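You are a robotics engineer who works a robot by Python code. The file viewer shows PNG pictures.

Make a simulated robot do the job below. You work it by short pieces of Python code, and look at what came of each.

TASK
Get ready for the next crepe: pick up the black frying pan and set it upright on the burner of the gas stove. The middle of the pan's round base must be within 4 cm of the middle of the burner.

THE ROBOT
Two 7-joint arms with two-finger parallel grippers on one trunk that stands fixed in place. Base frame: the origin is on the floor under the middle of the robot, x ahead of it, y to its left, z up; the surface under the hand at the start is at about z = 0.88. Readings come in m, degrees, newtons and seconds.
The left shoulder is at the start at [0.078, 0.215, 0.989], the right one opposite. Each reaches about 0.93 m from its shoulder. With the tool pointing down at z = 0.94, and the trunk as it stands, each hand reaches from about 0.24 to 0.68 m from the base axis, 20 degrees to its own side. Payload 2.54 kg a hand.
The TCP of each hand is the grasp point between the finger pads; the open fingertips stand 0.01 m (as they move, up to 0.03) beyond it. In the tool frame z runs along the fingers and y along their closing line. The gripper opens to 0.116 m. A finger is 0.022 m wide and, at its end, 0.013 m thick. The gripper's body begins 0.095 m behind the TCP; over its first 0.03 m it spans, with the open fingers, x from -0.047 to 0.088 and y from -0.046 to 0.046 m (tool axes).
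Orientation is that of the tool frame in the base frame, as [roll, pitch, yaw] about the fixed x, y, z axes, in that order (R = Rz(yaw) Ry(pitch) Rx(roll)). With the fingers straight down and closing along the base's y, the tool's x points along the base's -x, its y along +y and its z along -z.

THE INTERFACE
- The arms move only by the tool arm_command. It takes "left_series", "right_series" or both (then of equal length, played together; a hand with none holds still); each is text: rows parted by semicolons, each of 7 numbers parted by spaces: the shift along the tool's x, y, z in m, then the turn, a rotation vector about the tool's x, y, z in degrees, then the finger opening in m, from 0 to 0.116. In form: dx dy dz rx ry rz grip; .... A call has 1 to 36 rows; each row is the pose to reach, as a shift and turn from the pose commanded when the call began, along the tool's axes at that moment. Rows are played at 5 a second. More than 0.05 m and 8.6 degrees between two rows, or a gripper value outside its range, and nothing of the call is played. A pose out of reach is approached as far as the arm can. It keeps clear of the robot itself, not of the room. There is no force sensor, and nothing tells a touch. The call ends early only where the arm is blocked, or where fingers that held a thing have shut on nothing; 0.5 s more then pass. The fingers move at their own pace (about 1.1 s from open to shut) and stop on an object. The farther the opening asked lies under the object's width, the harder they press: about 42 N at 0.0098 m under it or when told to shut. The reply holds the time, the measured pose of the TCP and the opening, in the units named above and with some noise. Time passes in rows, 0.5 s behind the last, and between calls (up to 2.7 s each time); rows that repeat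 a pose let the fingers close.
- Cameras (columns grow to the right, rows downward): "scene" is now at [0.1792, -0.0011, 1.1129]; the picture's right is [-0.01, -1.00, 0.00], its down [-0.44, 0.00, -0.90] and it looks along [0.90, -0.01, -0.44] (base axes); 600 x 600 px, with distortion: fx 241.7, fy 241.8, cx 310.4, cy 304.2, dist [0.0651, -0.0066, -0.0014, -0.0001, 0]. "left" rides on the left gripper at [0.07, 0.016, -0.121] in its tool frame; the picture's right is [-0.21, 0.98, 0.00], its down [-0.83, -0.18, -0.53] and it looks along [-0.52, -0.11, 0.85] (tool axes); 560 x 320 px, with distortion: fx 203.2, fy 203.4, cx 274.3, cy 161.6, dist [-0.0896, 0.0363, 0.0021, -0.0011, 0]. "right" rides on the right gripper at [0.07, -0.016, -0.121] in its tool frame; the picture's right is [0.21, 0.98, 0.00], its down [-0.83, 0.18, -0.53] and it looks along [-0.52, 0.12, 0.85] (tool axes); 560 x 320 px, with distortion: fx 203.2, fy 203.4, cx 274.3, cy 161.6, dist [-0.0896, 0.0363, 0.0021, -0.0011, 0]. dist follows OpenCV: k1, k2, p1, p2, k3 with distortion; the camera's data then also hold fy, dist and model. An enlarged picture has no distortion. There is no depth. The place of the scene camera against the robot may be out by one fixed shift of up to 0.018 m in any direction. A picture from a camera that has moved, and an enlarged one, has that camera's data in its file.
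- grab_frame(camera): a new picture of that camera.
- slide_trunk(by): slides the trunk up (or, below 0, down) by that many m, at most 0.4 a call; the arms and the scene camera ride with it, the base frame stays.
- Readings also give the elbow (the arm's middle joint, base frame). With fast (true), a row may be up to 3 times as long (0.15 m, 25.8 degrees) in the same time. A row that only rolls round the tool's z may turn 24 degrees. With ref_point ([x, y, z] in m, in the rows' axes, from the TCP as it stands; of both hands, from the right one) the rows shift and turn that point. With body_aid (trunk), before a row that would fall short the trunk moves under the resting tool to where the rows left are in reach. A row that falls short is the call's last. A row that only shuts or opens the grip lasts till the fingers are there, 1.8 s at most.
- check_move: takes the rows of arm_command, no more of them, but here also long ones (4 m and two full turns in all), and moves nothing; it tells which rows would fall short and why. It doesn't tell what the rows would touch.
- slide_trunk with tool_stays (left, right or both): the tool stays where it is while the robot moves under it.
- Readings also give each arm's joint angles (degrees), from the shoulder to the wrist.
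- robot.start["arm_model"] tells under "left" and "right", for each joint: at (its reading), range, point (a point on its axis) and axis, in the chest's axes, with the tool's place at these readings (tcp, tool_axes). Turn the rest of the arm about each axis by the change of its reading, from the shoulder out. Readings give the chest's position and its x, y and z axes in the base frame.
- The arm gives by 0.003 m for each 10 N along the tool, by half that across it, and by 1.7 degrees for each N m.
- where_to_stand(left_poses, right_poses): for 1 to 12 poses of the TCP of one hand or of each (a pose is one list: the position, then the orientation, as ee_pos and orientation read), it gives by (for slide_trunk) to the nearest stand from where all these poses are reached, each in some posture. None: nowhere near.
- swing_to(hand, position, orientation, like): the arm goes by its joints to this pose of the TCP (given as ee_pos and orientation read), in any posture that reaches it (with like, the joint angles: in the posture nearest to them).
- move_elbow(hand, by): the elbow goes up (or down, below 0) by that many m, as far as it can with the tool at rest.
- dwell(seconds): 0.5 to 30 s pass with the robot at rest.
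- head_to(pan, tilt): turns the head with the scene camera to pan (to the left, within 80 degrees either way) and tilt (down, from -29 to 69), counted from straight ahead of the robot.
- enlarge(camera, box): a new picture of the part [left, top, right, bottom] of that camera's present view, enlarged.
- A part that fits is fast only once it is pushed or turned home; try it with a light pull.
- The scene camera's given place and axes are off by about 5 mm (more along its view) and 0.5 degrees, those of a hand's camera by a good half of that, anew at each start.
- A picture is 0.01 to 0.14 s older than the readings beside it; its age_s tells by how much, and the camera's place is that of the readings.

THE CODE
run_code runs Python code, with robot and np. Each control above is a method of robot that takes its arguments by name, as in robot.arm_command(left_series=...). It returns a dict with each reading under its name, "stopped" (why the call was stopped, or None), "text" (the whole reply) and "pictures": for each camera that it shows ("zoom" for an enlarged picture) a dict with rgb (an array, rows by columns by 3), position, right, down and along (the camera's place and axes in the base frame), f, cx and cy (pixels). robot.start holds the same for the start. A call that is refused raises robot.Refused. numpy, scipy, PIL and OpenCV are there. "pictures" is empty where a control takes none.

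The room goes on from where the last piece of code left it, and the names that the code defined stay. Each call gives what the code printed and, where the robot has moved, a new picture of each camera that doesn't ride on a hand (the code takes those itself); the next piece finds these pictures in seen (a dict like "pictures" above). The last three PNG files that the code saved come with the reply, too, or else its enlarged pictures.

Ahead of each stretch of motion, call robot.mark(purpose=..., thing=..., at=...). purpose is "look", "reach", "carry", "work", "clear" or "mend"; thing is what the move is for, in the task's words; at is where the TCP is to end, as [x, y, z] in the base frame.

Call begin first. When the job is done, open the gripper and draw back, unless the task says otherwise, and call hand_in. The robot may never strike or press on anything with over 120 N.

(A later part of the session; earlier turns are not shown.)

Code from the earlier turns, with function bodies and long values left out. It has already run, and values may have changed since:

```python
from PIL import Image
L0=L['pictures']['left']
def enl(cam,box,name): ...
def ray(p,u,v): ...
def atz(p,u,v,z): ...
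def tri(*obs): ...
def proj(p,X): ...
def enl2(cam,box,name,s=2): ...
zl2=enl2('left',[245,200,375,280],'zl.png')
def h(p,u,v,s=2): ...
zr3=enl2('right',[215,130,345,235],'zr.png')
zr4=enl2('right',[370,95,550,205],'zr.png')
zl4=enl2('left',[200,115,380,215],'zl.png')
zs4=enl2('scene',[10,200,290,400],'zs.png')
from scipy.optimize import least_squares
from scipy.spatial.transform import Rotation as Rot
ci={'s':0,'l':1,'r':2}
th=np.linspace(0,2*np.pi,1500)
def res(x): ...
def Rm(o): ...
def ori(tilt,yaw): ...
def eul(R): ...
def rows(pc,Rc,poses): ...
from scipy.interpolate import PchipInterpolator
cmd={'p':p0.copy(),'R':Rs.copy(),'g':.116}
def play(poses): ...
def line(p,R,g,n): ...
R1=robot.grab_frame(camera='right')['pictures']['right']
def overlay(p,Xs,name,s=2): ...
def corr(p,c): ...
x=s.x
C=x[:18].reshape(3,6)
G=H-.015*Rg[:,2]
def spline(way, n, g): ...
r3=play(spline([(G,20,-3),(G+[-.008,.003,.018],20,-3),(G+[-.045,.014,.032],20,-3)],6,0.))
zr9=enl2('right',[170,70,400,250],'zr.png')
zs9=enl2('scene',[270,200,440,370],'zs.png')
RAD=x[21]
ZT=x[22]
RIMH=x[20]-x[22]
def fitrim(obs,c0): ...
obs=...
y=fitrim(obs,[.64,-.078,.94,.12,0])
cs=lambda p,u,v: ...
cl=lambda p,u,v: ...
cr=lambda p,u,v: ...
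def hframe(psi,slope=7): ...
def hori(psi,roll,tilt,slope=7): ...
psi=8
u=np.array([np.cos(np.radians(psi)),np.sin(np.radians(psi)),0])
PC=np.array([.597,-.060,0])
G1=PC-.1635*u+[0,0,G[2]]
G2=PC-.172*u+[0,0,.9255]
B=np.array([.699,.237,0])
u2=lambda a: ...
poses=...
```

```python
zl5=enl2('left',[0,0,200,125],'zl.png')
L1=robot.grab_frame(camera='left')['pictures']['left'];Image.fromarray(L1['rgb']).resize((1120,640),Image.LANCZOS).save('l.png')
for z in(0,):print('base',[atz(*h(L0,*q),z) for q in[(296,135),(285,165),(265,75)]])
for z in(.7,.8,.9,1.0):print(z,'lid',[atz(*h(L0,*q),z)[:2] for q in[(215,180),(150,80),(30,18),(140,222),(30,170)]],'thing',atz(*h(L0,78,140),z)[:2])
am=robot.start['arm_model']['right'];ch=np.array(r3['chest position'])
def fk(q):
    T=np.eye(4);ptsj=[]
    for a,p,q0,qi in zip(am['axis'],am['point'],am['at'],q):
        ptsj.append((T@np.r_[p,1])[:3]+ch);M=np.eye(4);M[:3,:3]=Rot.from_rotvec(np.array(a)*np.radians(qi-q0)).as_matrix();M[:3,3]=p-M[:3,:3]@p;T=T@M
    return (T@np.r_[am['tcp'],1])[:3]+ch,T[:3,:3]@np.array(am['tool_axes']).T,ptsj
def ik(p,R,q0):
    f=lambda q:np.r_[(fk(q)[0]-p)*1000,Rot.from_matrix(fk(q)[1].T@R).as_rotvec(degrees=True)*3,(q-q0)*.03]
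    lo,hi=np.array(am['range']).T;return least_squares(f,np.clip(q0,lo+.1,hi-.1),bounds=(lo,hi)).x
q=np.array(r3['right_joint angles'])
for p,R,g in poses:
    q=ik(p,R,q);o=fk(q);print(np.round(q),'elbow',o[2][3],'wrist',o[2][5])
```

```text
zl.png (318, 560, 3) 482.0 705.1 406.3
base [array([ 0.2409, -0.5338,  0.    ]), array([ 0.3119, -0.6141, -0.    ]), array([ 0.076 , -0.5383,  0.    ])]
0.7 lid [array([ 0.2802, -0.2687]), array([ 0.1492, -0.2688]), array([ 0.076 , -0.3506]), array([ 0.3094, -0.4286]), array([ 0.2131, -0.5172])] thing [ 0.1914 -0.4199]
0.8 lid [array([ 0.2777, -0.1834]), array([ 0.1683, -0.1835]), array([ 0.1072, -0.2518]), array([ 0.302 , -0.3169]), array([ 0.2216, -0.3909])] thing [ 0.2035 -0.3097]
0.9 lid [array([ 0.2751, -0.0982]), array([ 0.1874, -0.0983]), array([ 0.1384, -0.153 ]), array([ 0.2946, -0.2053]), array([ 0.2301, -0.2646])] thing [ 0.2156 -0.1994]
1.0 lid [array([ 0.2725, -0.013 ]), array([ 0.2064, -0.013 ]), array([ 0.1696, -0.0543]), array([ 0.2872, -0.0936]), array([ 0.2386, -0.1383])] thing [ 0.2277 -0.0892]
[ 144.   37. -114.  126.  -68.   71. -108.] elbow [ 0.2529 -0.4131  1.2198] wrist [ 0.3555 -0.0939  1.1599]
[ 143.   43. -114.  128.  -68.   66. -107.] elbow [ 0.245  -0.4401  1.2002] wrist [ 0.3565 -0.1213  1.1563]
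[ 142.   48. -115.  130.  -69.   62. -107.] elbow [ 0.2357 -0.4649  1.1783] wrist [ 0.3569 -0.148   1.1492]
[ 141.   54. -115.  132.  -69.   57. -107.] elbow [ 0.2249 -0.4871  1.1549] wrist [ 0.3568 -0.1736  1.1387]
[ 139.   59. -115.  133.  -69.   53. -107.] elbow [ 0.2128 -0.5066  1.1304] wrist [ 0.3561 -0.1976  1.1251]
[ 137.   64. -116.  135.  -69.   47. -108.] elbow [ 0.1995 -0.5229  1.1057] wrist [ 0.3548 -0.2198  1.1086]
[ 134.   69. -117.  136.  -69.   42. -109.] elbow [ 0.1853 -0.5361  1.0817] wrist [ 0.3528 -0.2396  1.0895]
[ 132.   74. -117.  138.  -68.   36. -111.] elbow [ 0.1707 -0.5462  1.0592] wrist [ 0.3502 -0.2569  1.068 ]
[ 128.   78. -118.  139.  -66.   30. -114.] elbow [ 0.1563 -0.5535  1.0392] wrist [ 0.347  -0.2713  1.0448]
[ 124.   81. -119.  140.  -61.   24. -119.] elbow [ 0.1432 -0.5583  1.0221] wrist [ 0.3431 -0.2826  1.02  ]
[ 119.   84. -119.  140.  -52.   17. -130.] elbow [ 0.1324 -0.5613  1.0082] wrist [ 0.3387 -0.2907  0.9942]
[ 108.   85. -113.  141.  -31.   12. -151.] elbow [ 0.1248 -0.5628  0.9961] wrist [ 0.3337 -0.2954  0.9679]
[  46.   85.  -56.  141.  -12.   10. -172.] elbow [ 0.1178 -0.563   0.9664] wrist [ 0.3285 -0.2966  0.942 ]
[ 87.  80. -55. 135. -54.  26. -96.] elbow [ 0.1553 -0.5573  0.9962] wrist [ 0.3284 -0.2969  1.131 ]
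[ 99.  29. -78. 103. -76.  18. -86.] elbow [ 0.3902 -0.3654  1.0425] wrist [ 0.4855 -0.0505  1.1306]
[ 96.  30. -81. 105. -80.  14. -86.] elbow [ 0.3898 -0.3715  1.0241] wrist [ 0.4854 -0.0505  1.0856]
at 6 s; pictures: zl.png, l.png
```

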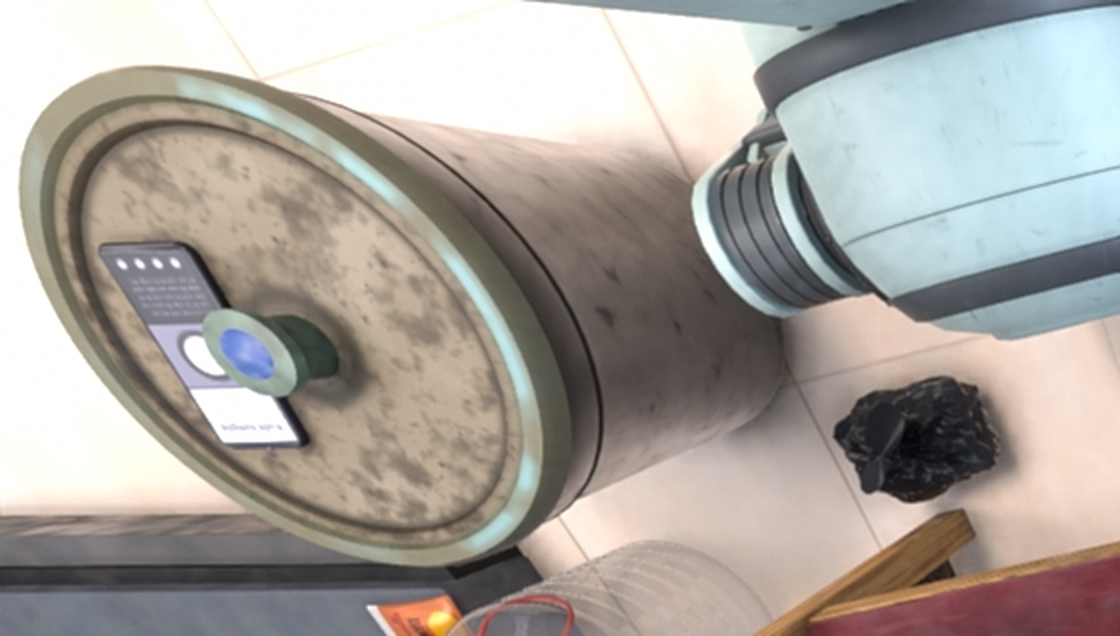

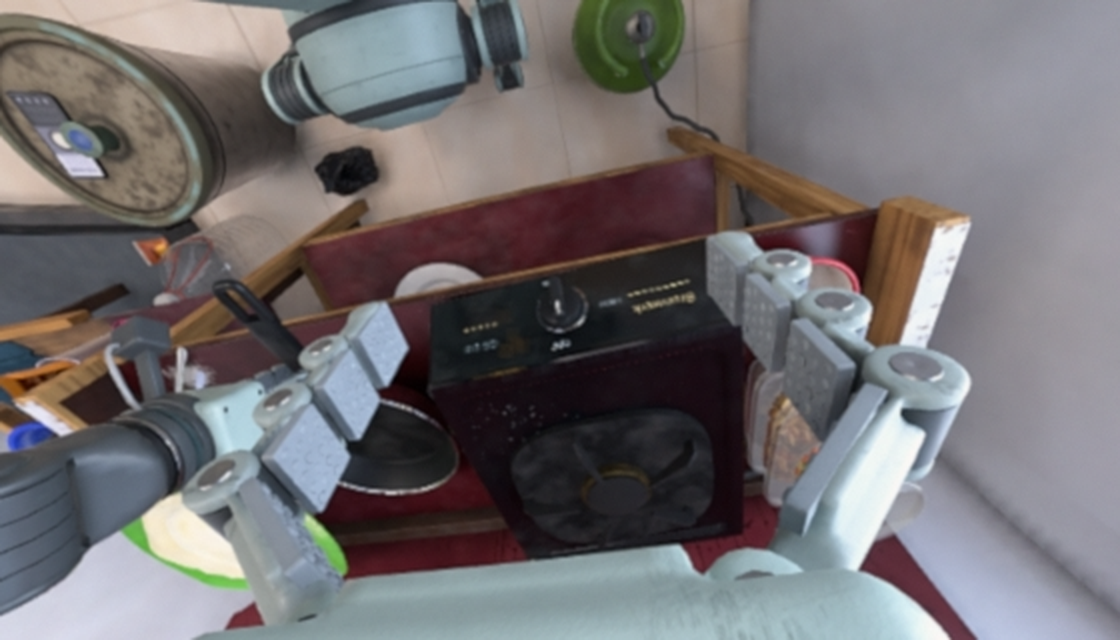

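```python
PC=np.array([.597,-.057,0]);G1=PC-.1635*u+[0,0,G[2]]
robot.mark(purpose='mend',thing='black frying pan',at=[float(v) for v in G1])
c=cmd['p']
ps=spline([(c,20,-3),(G1+[.008,.002,.014],20,6.5),(G1,20,psi)],7,0.)+[(G1,ori(20,psi),.07)]
r4=play(ps)
zr10=enl2('right',[170,70,400,250],'zr.png')
zs10=enl2('scene',[280,220,500,440],'zs.png')
```

```text
clock: 8.5
left_ee_pos: [0.3354, 0.2317, 1.1829]
left_orientation: [180.0, 0.0, 180.0]
left_grip_width: 0.1162
left_joint angles: [0.0, 141.6, 44.6, 93.9, -28.6, 112.4, -140.2]
left_elbow: [0.0922, 0.4214, 1.2702]
right_ee_pos: [0.4368, -0.0811, 0.9386]
right_orientation: [180.0, 19.9, -171.9]
right_grip_width: 0.0696
right_joint angles: [144.2, 36.8, -114.3, 125.9, -68.1, 70.4, -107.7]
right_elbow: [0.2541, -0.4086, 1.2212]
right joints allow a turn about the tool's z of: [300.0, -70.0]
trunk travel left (down, up): [-0.226, 0.063]
chest position: [0.0482, -0.0001, 0.9894]
chest axes: [[1.0, 0.0, 0.0], [0.0, 1.0, 0.0], [0.0, 0.0, 1.0]]
head pan, tilt: [-0.6, 26.1]
aim [ 0.4351 -0.0798  0.9391] [ 180.   20. -172.]
zr.png (318, 560, 3) 343.7 259.8 162.7
zs.png (600, 600, 3) 669.3 88.4 230.6
at 9 s; pictures: scene, zr.png, zs.png
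```

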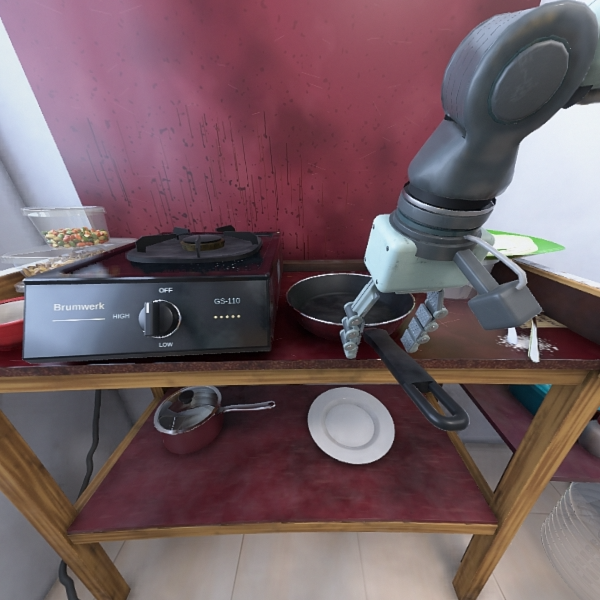

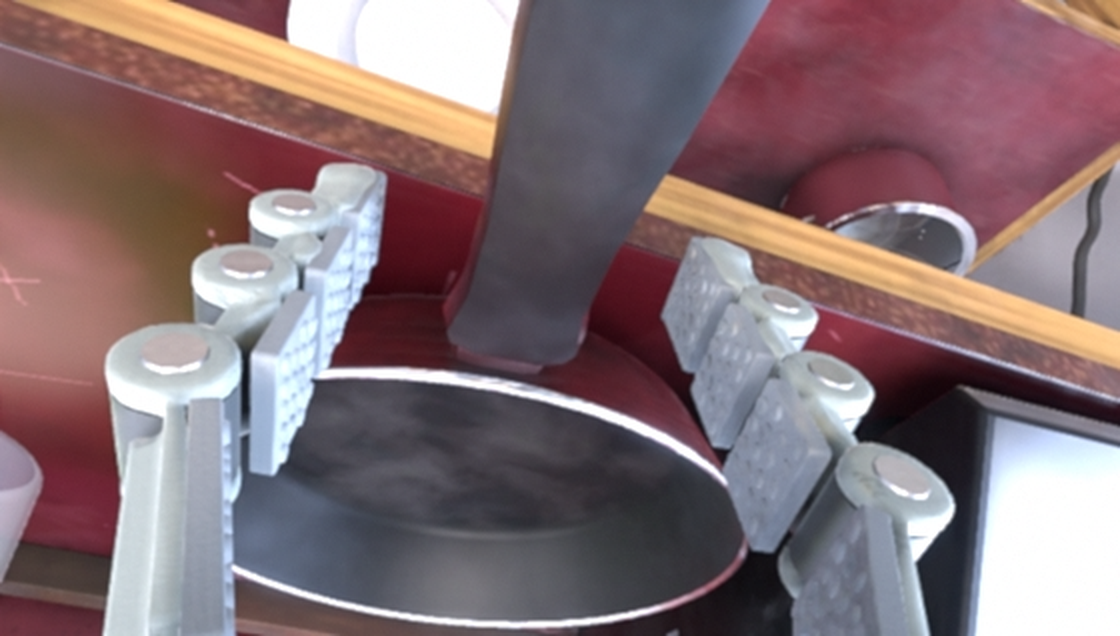

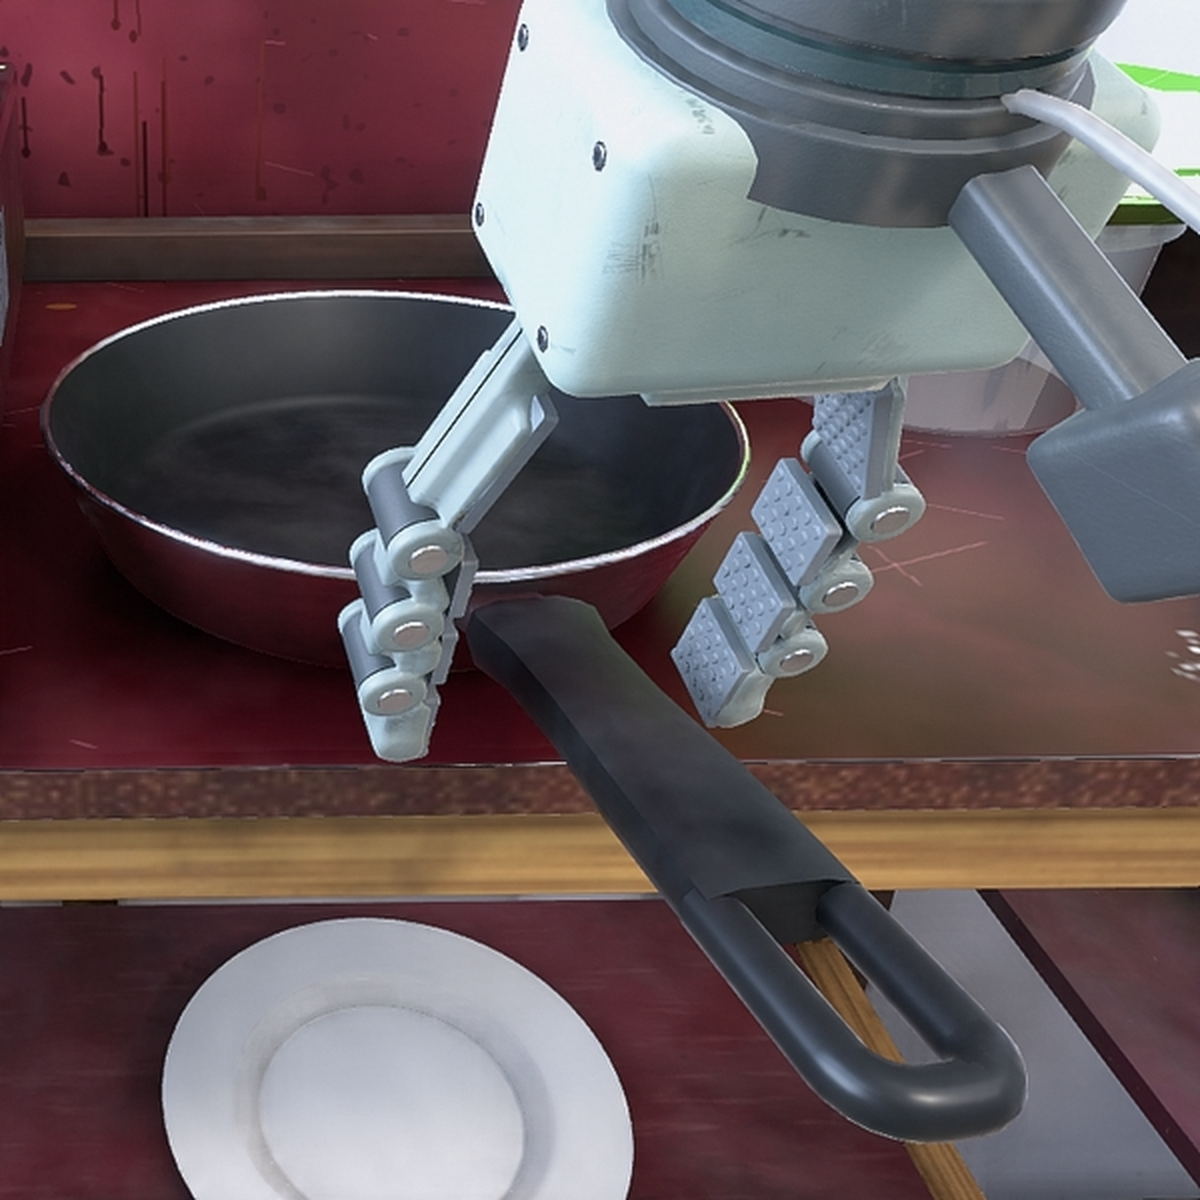

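```python
obs=[('s',h(zs10,*q)) for q in[(44,420),(100,345),(200,308),(350,293),(500,305),(735,415),(748,455),(700,522),(600,561),(500,577),(330,569),(200,544),(100,499)]]+\
 [('r',h(zr10,*q)) for q in[(320,374),(400,374),(500,383),(600,412),(700,463),(746,550),(700,594),(600,620),(500,625),(400,614),(300,593),(240,571)]]
y=fitrim(obs,[.6,-.057,.925,0,0])
for n,a,b in[('neckL',(474,610),(575,358)),('neckR',(595,609),(448,338))]:print(n,tri(cs(zs10,*a),cr(zr10,*b)))
print('sh',[atz(*cs(zs10,*q),.9405) for q in[(706,897),(861,884)]],'tip',atz(*cs(zs10,950,1090),.9419))
print('edge',[atz(*cr(zr10,*q),ZT) for q in[(0,45),(480,198),(1110,397)]])
G2=np.r_[y[:2],0]-.175*u+[0,0,.9255];print(G2)
n=16;tt=np.linspace(0,1,1001);v=np.minimum(1,np.minimum(tt,1-tt)/.25);ss=np.cumsum(v);ss/=ss[-1];S=np.interp(np.arange(1,n+1)/n,tt,ss)
sw=[(G1+(G2-G1)*np.array([min(1,2*t),min(1,2*t),t]),hori(psi,90*t,27+6*t),.07 if t<.8 else .055) for t in S]
print(robot.check_move(right_series=rows(cmd['p'],cmd['R'],sw))['text'])
for p,R,g in sw:
    cor=np.array([p+R@[a,-(g/2+b),c] for a in(-.012,.012) for b,c in((0,.03),(.014,.03),(.022,0))]);print(cor[:,0].max().round(3),cor[:,2].min().round(3),end=' | ')
```

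```text
rim centre [ 0.5962 -0.058   0.9262] normal lean x,y deg [0.0931 0.0033] rms 0.6540302224271594
neckL (array([ 0.4581, -0.0608,  0.9296]), [np.float64(0.00039226464473649994), np.float64(0.00039226464473654613)])
neckR (array([ 0.461 , -0.0913,  0.9296]), [np.float64(0.001197253239367102), np.float64(0.0011972532393670558)])
sh [array([ 0.3494, -0.0779,  0.9405]), array([ 0.3522, -0.1059,  0.9405])] tip [ 0.3095 -0.0988  0.9419]
edge [array([ 0.4659, -0.2121,  0.8766]), array([ 0.4656, -0.0883,  0.8766]), array([0.464 , 0.1506, 0.8766])]
[ 0.4229 -0.0823  0.9255]
every row is in reach
0.463 0.906 | 0.462 0.903 | 0.46 0.899 | 0.457 0.893 | 0.454 0.887 | 0.451 0.882 | 0.448 0.878 | 0.445 0.875 | 0.444 0.873 | 0.443 0.871 | 0.443 0.871 | 0.443 0.879 | 0.443 0.878 | 0.443 0.876 | 0.443 0.875 | 0.443 0.875 |
at 9 s; pictures: scene
```

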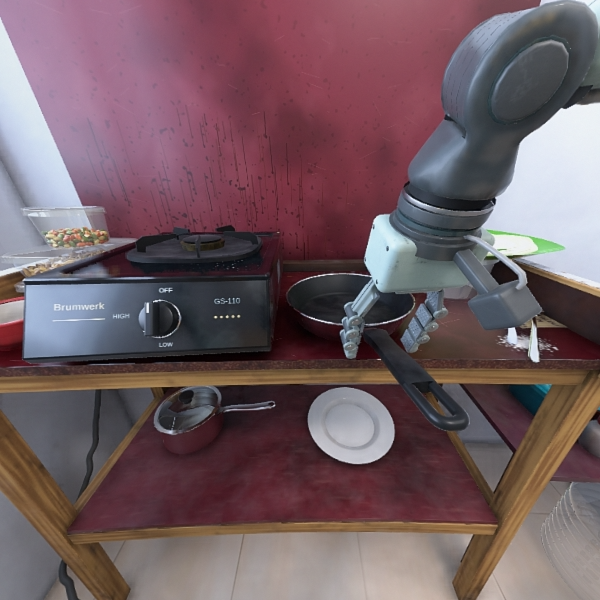

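```python
robot.mark(purpose='reach',thing='black frying pan',at=[float(v) for v in G2])
r5=play(sw);print(r5['stopped'])
zr11=enl2('right',[150,20,450,250],'zr.png')
zs11=enl2('scene',[280,220,500,440],'zs.png')
```

```text
clock: 14.4
left_ee_pos: [0.3355, 0.2316, 1.183]
left_orientation: [180.0, 0.0, 180.0]
left_grip_width: 0.1162
left_joint angles: [0.0, 141.5, 44.6, 94.0, -28.6, 112.4, -140.3]
left_elbow: [0.0948, 0.4229, 1.2712]
right_ee_pos: [0.4224, -0.0818, 0.9246]
right_orientation: [93.8, -5.7, 154.8]
right_grip_width: 0.0547
right_joint angles: [5.1, 74.9, -11.2, 141.7, -57.9, 17.0, -129.8]
right_elbow: [0.1053, -0.5537, 0.8983]
right joints allow a turn about the tool's z of: [360.0, -60.0]
trunk travel left (down, up): [-0.226, 0.063]
chest position: [0.0482, -0.0002, 0.9897]
chest axes: [[1.0, 0.0, 0.0], [0.0, 1.0, 0.0001], [0.0, -0.0001, 1.0]]
head pan, tilt: [-0.6, 26.1]
aim [ 0.4229 -0.0823  0.9255] [ 93.8  -5.9 154.8]
None
zr.png (318, 560, 3) 265.0 243.4 196.9
zs.png (600, 600, 3) 669.3 88.4 230.6
at 14 s; pictures: scene, zr.png, zs.png
```

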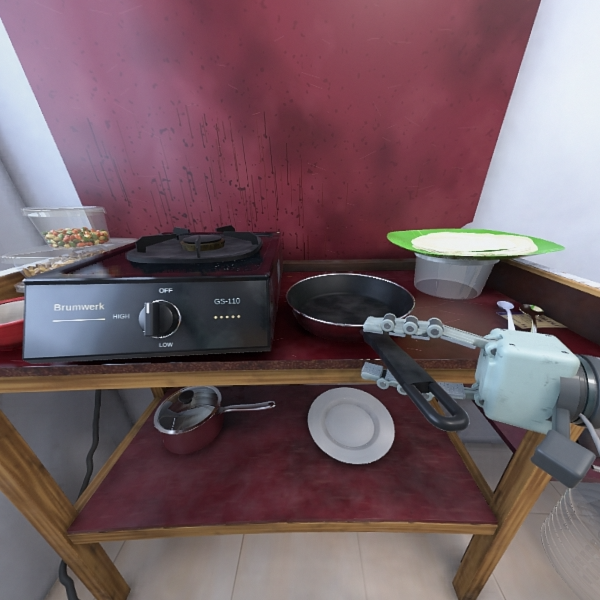

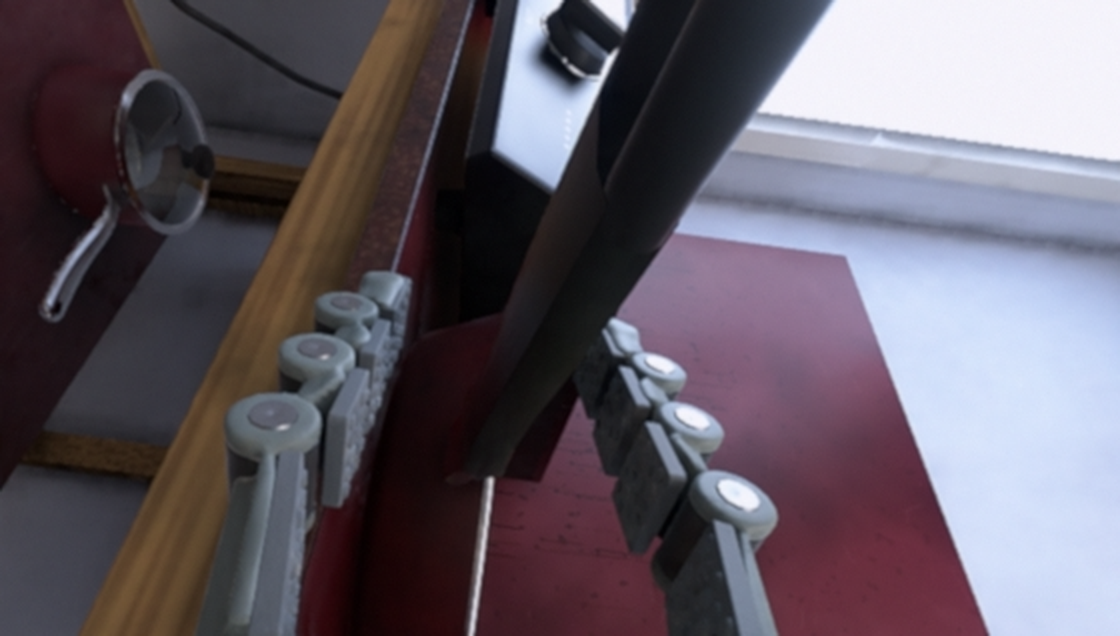

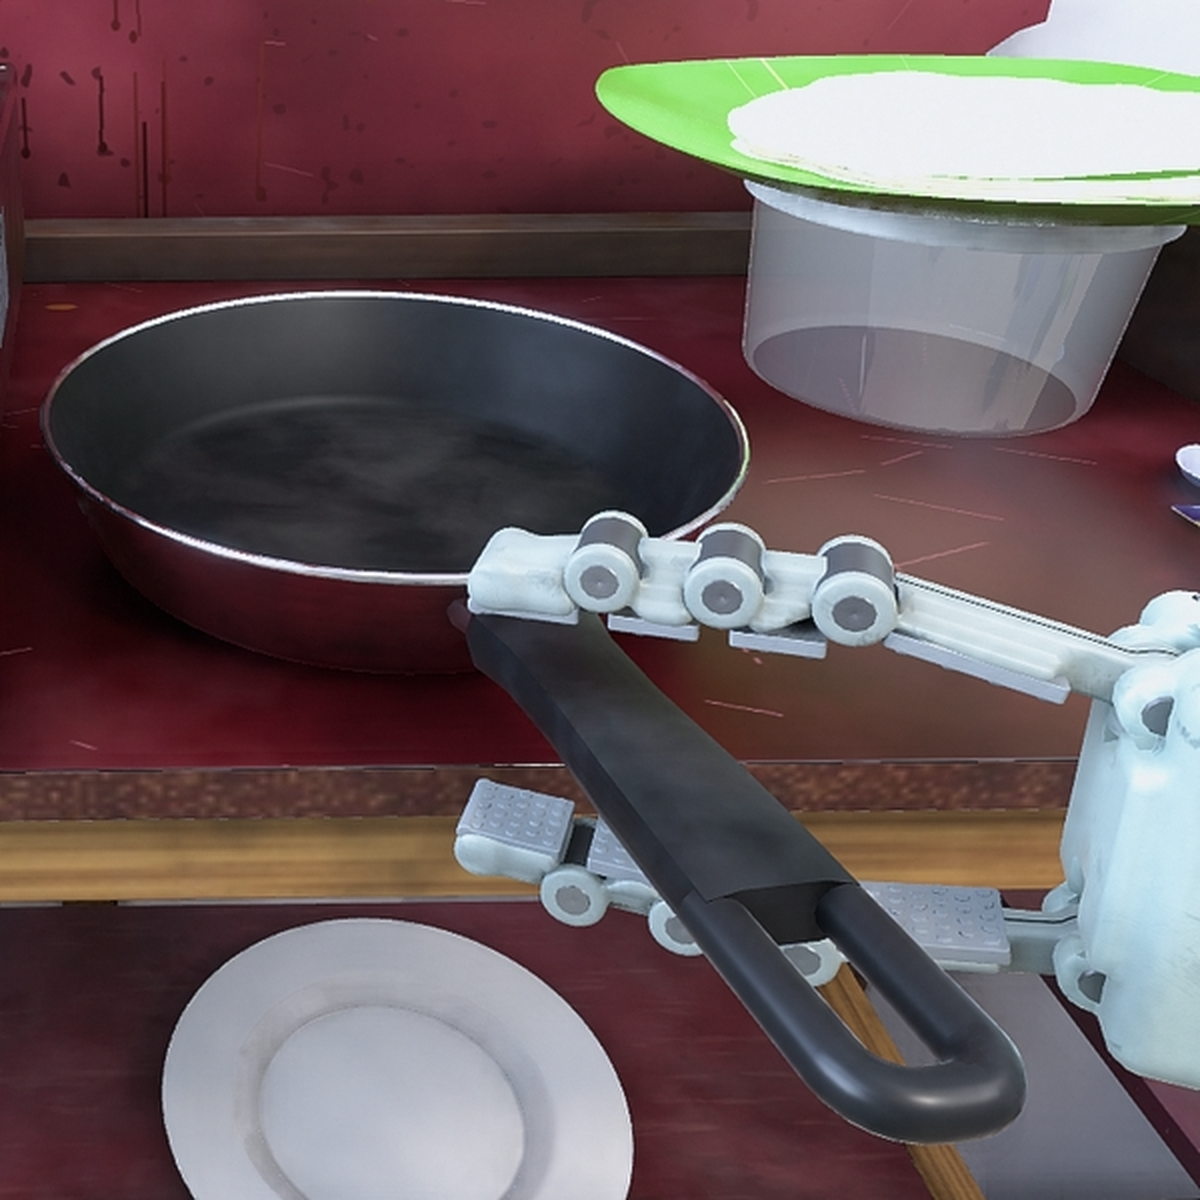

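```python
zr12=robot.enlarge(camera='right',box=[230,70,370,210])['pictures']['zoom']
im=(255*(zr12['rgb']/255.)**.6).astype(np.uint8);Image.fromarray(im).resize((1120,636),Image.LANCZOS).save('zr.png')
nrm=np.array([-u[1],u[0],0]);c0=np.r_[y[:2],0]
def onh(o,off):
    a,d=ray(*o);X=a+d*((off-(a-c0)@nrm)/(d@nrm));return np.array([-(X-c0)@u,X[2]])
print('top',[onh(cr(zr11,*q),-.013) for q in[(505,468),(530,428),(570,378),(620,305),(680,225)]])
print('bot',[onh(cr(zr11,*q),.007) for q in[(465,455),(500,335),(530,255),(600,100)]])
print('rim',[onh(cr(zr11,*q),0) for q in[(489,480)]])
```

```text
top [array([0.1473, 0.9298]), array([0.1807, 0.9327]), array([0.2083, 0.9366]), array([0.2331, 0.939 ]), array([0.2503, 0.9412])]
bot [array([0.0943, 0.9165]), array([0.1879, 0.9227]), array([0.2179, 0.9259]), array([0.2506, 0.9309])]
rim [array([0.0878, 0.9275])]
at 14 s; pictures: zr.png
```

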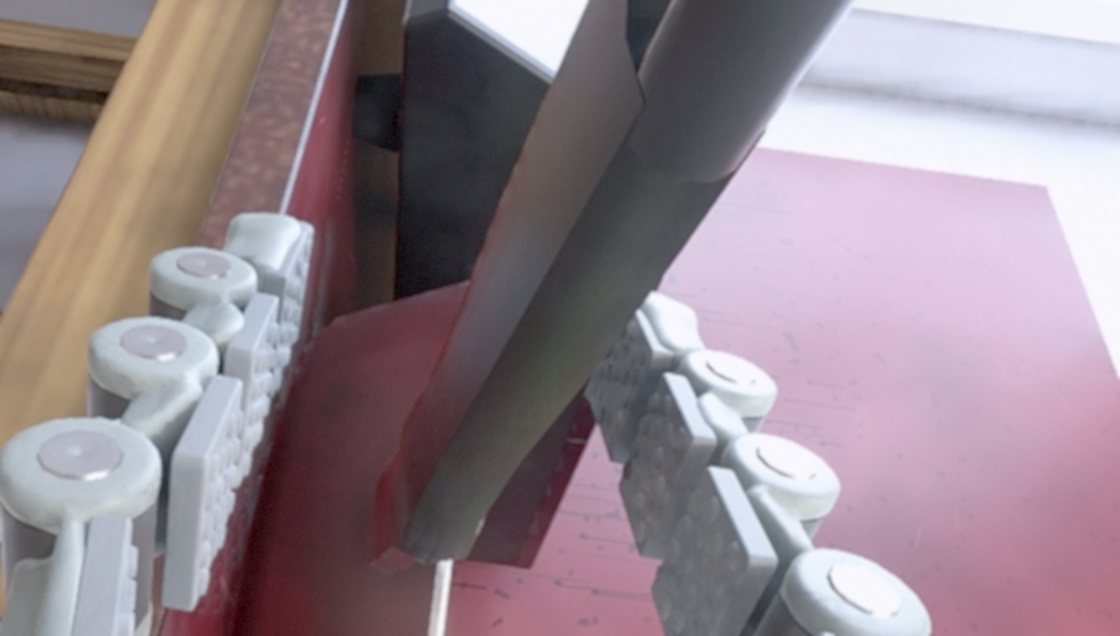

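```python
G2[2]=.9275;Rh=hori(psi,90,33)
robot.mark(purpose='reach',thing='black frying pan',at=[float(v) for v in G2])
r6=play([(G2,Rh,.04),(G2,Rh,0.)])
zr13=enl2('right',[150,60,450,310],'zr0.png',1)
assert .008<r6['right_grip_width']<.025
robot.mark(purpose='carry',thing='black frying pan',at=[.535,.177,1.074])
r7=play(line(G2+[-.004,.001,.04],Rh,0.,5))
zr14=enl2('right',[150,60,450,310],'zr.png',1)
zs14=enl2('scene',[270,200,470,400],'zs.png')
```

```text
clock: 15.7
left_ee_pos: [0.3352, 0.2317, 1.183]
left_orientation: [180.0, 0.0, 180.0]
left_grip_width: 0.1162
left_joint angles: [0.0, 141.6, 44.6, 94.0, -28.6, 112.4, -140.2]
left_elbow: [0.0948, 0.4229, 1.2712]
right_ee_pos: [0.4244, -0.0824, 0.9278]
right_orientation: [93.7, -5.6, 154.6]
right_grip_width: 0.0169
right_joint angles: [5.5, 75.2, -11.2, 141.9, -57.9, 16.9, -129.3]
right_elbow: [0.1083, -0.5504, 0.8999]
right joints allow a turn about the tool's z of: [360.0, -60.0]
trunk travel left (down, up): [-0.226, 0.063]
chest position: [0.048, -0.0001, 0.9897]
chest axes: [[1.0, 0.0, 0.0003], [0.0, 1.0, 0.0], [-0.0003, 0.0, 1.0]]
head pan, tilt: [-0.6, 26.1]
aim [ 0.4229 -0.0823  0.9275] [ 93.8  -5.9 154.8]
zr0.png (318, 560, 3) 244.7 245.9 130.4
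clock: 17.2
left_ee_pos: [0.3358, 0.2315, 1.1829]
left_orientation: [180.0, 0.0, 180.0]
left_grip_width: 0.1162
left_joint angles: [0.0, 141.6, 44.6, 94.0, -28.6, 112.4, -140.3]
left_elbow: [0.0948, 0.4229, 1.2712]
right_ee_pos: [0.4193, -0.0817, 0.9664]
right_orientation: [94.1, -5.9, 154.7]
right_grip_width: 0.0169
right_joint angles: [13.0, 79.8, -11.3, 143.3, -56.9, 16.5, -121.2]
right_elbow: [0.1116, -0.5587, 0.9294]
right joints allow a turn about the tool's z of: [330.0, -70.0]
trunk travel left (down, up): [-0.226, 0.063]
chest position: [0.0485, -0.0002, 0.9897]
chest axes: [[1.0, 0.0, -0.0004], [0.0, 1.0, 0.0001], [0.0004, -0.0001, 1.0]]
head pan, tilt: [-0.6, 26.1]
aim [ 0.4189 -0.0813  0.9675] [ 93.8  -5.9 154.8]
zr.png (318, 560, 3) 244.7 245.9 130.4
zs.png (600, 600, 3) 734.4 124.8 311.7
at 17 s; pictures: scene, zr0.png, zr.png, zs.png
```

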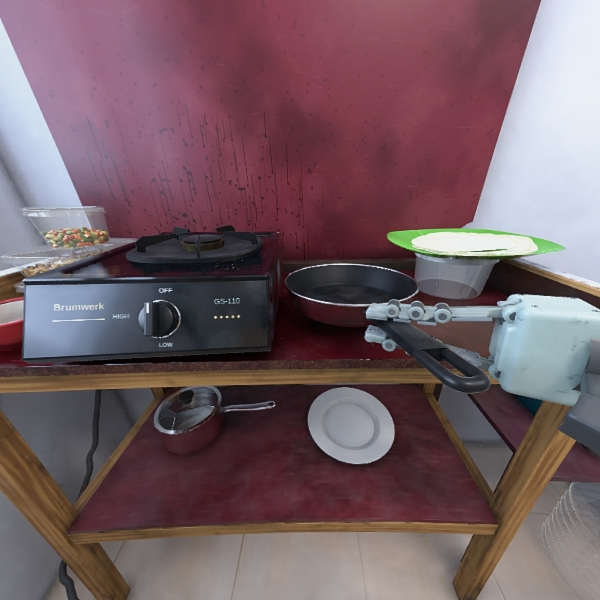

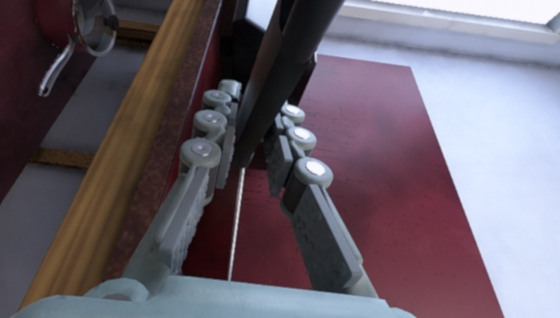

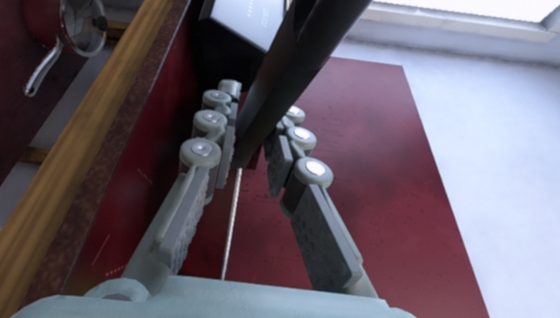

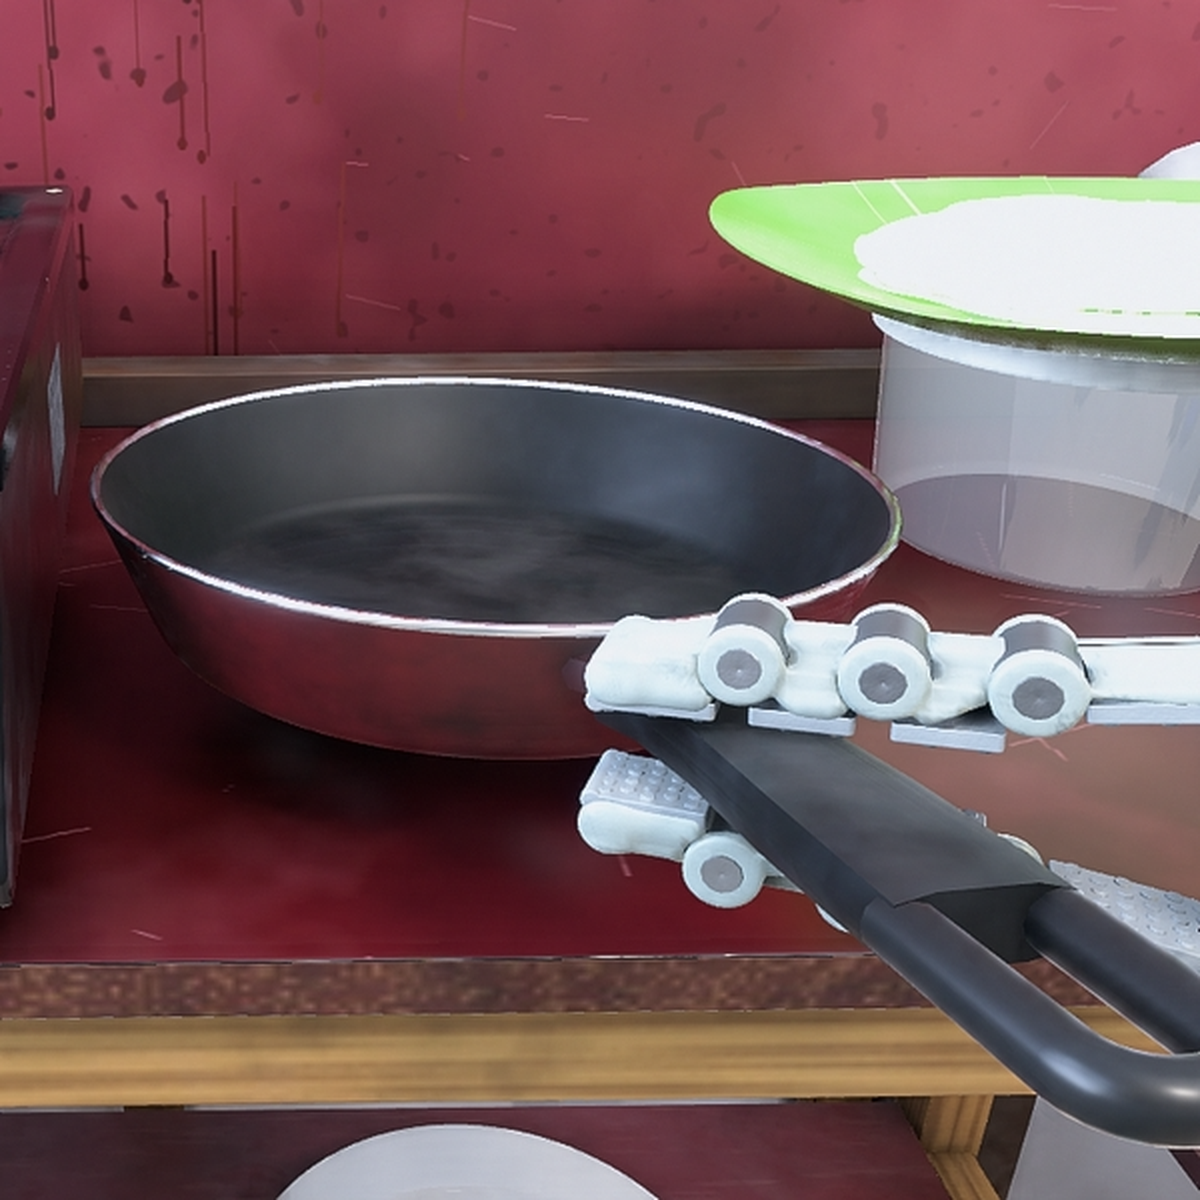

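```python
zl14=enl2('left',[130,160,270,270],'zl.png')
obs=[('s',h(zs14,*q)) for q in[(94,485),(150,428),(280,392),(430,380),(600,391),(750,422),(860,470),(898,525),(850,578),(600,630),(480,628),(300,606),(160,560)]]+\
 [('r',(zr14,*q)) for q in[(239,172),(232,220),(224,275)]]
y2=fitrim(obs,[.592,-.057,.955,0.05,0])
print('far base edge z',y2[2]-RIMH-.092*y2[3])
```

```text
zl.png (318, 560, 3) 561.9 494.8 5.1
rim centre [ 0.5895 -0.0563  0.9566] normal lean x,y deg [ 2.9417 -0.161 ] rms 0.949960618988192
far base edge z 0.9031186988614395
at 17 s; pictures: zl.png
```

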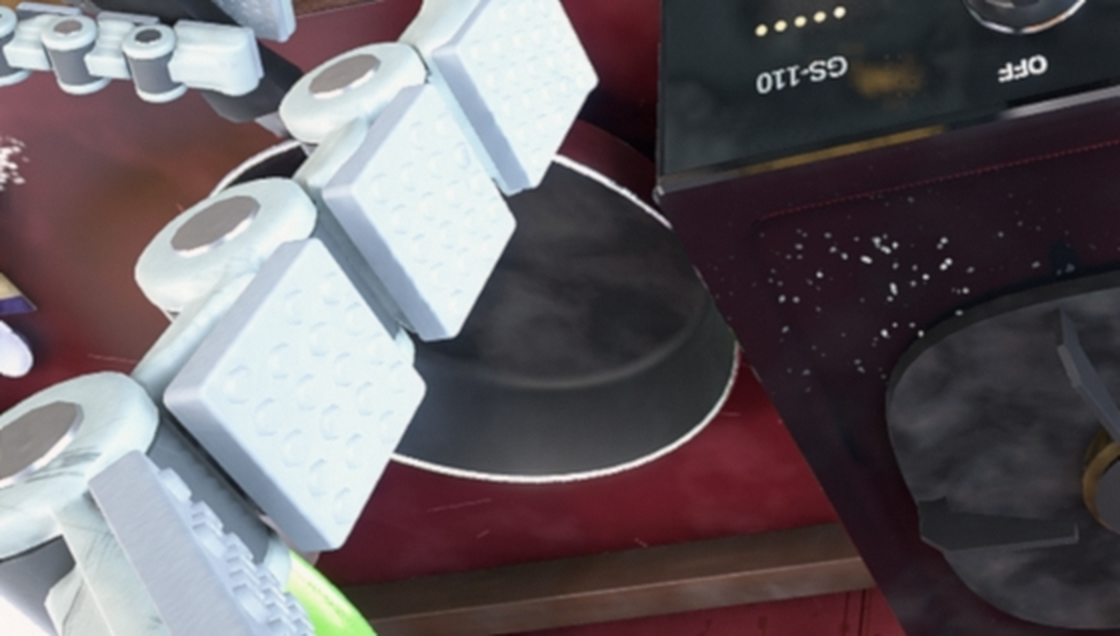

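```python
obs+=[('l',h(zl14,*q)) for q in[(560,158),(640,202),(737,360),(690,435),(550,479),(400,459),(225,184),(290,145)]]
y2=fitrim(obs,y2)
pan_t=cmd['R'].T@(y2[:3]-cmd['p']);n_t=cmd['R'].T@(np.r_[y2[3:],1]/np.linalg.norm(np.r_[y2[3:],1]))
SL=4.3;Rf=hori(20,90,33,SL);print('normal',Rf@n_t)
B=np.array([.699,.238,1.0235]);F=B-Rf@(pan_t-RIMH*n_t);print('final TCP',F)
def hspline(way,n,g):
    W=np.array([np.r_[p,a,s_] for p,a,s_ in way]);d=np.r_[0,np.cumsum(np.linalg.norm(np.diff(W[:,:3],axis=0),axis=1))];f=PchipInterpolator(d/d[-1],W)
    tt=np.linspace(0,1,1001);v=np.minimum(1,np.minimum(tt,1-tt)/.25);ss=np.cumsum(v);ss/=ss[-1]
    return [(w[:3],hori(w[3],90,33,w[4]),g) for w in f(np.interp(np.arange(1,n+1)/n,tt,ss))]
c=cmd['p']
ps=hspline([(c,8,7),([c[0],c[1],1.035],8,5.5),([.426,-.062,1.095],9,SL),([.452,0,1.12],12,SL),(F+[-.018,-.04,.046],19,SL),(F+[0,0,.022],20,SL)],20,0.)
ck=robot.check_move(right_series=rows(cmd['p'],cmd['R'],ps))['text'];print(ck)
if 'every row' in ck:
    robot.mark(purpose='carry',thing='black frying pan',at=[float(v) for v in F])
    r8=play(ps)
    zl15=enl2('left',[190,160,400,300],'zl.png')
    zs15=enl2('scene',[110,170,300,360],'zs.png')
    zr15=enl2('right',[150,60,450,310],'zr.png')
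```

```text
rim centre [ 0.5918 -0.0568  0.956 ] normal lean x,y deg [ 2.7927 -0.0551] rms 1.0990166852086483
normal [ 0.0036 -0.0069  1.    ]
final TCP [0.5349 0.1776 1.0755]
every row is in reach
clock: 22.1
left_ee_pos: [0.3359, 0.2318, 1.1828]
left_orientation: [180.0, 0.0, 180.0]
left_grip_width: 0.1162
left_joint angles: [0.0, 141.6, 44.6, 93.9, -28.6, 112.4, -140.3]
left_elbow: [0.0919, 0.4204, 1.2707]
right_ee_pos: [0.5354, 0.1768, 1.0972]
right_orientation: [92.4, -3.7, 166.9]
right_grip_width: 0.0169
right_joint angles: [76.9, 21.5, -54.2, 104.9, -96.5, 35.1, -85.2]
right_elbow: [0.4029, -0.3292, 0.9258]
right joints allow a turn about the tool's z of: [270.0, -80.0]
trunk travel left (down, up): [-0.226, 0.063]
chest position: [0.0486, -0.0, 0.9893]
chest axes: [[1.0, 0.0, -0.0006], [0.0, 1.0, -0.0002], [0.0006, 0.0002, 1.0]]
head pan, tilt: [-0.6, 26.1]
aim [0.5349 0.1776 1.0975] [ 92.3  -3.6 166.9]
zl.png (318, 560, 3) 439.9 231.2 3.8
zs.png (600, 600, 3) 775.5 625.2 421.5
zr.png (318, 560, 3) 244.7 245.9 130.4
at 22 s; pictures: scene, zl.png, zs.png, zr.png
```

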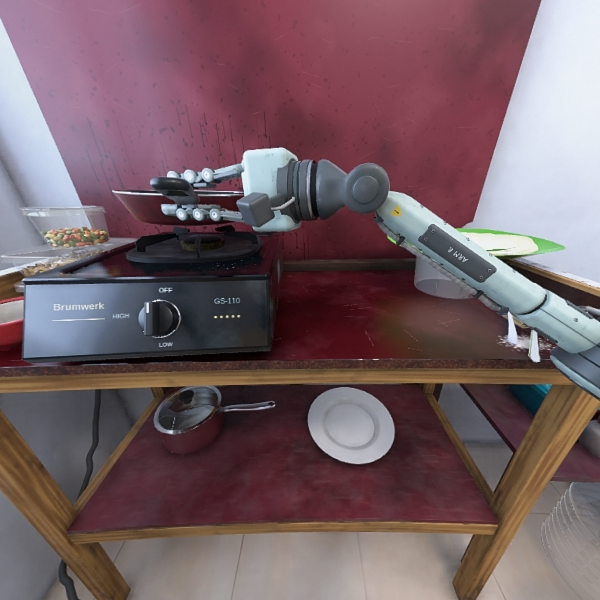

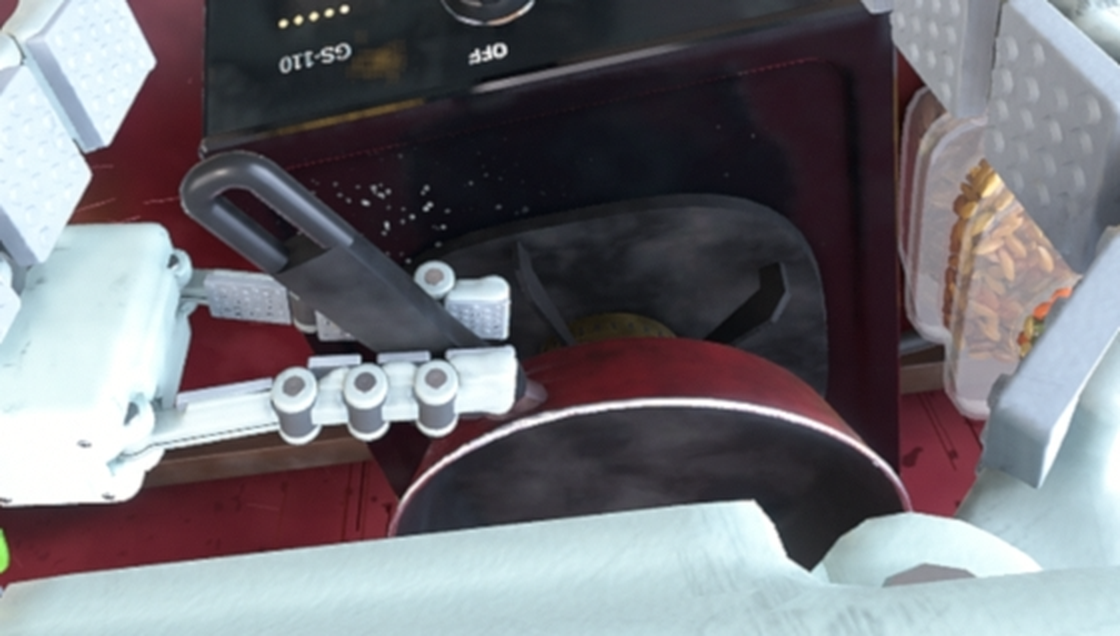

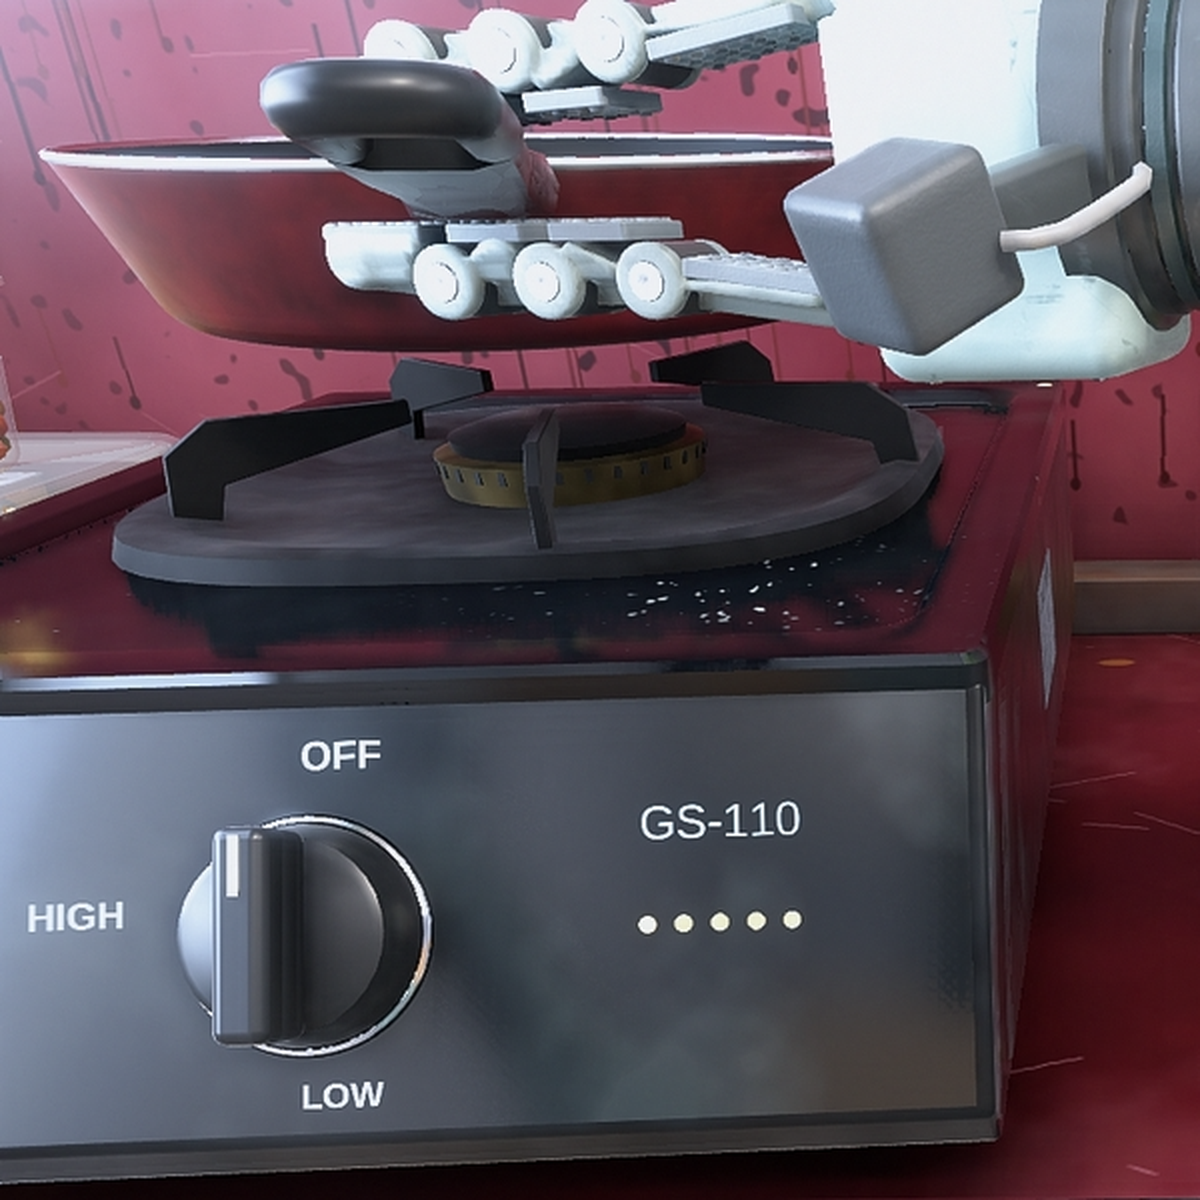

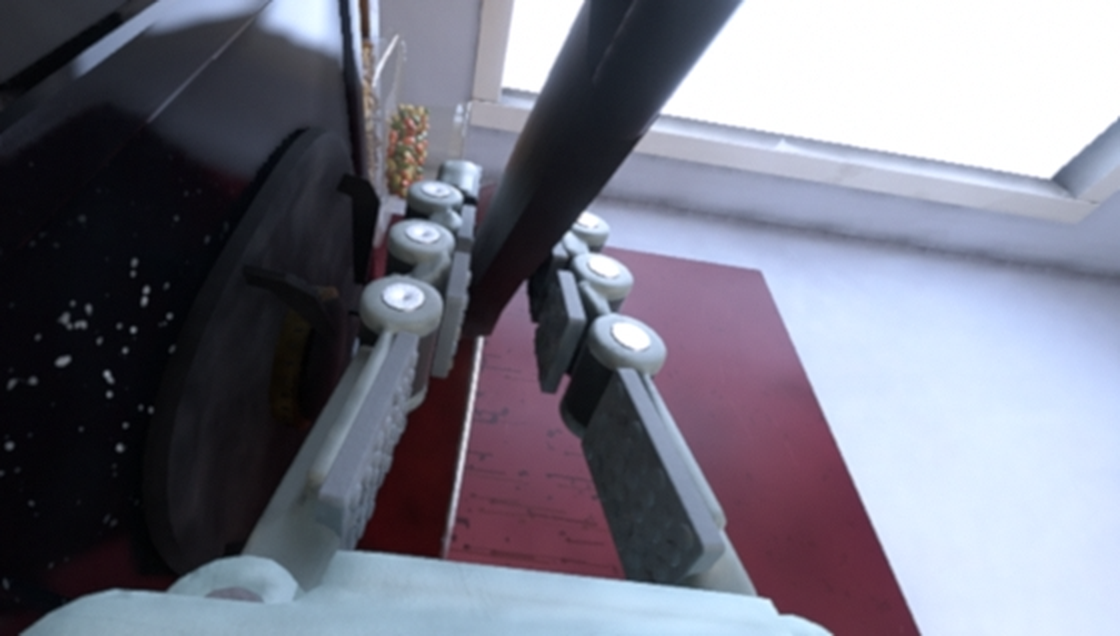

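```python
obs=[('s',h(zs15,*q)) for q in[(42,154),(150,162),(300,162),(600,163),(800,159),(200,139),(650,135),(800,140)]]+\
 [('l',h(zl15,*q)) for q in[(393,530),(430,470),(520,423),(650,402),(760,411),(850,443),(907,505)]]+[('r',h(zr15,*q)) for q in[(480,340),(462,450),(446,550)]]
y3=fitrim(obs,[.699,.238,1.094,0,0])
ze=enl2('scene',[460,270,600,410],'zs.png')
# outline of a 5 cm ball at the elbow, for comparison
E=np.array(r8['right_elbow']);cam=corr(ze,C[0]);d=E-cam['position'];d/=np.linalg.norm(d);e1=np.cross(d,[0,0,1]);e1/=np.linalg.norm(e1);e2=np.cross(d,e1)
overlay(cam,[E]+[E+.05*(e1*np.cos(a)+e2*np.sin(a)) for a in np.linspace(0,6.28,40)],'zs.png')
```

```text
rim centre [0.6972 0.2409 1.095 ] normal lean x,y deg [ 0.1651 -0.7591] rms 1.7047271329282752
zs.png (600, 600, 3) 1066.8 -616.7 146.7
at 22 s; pictures: zs.png
```

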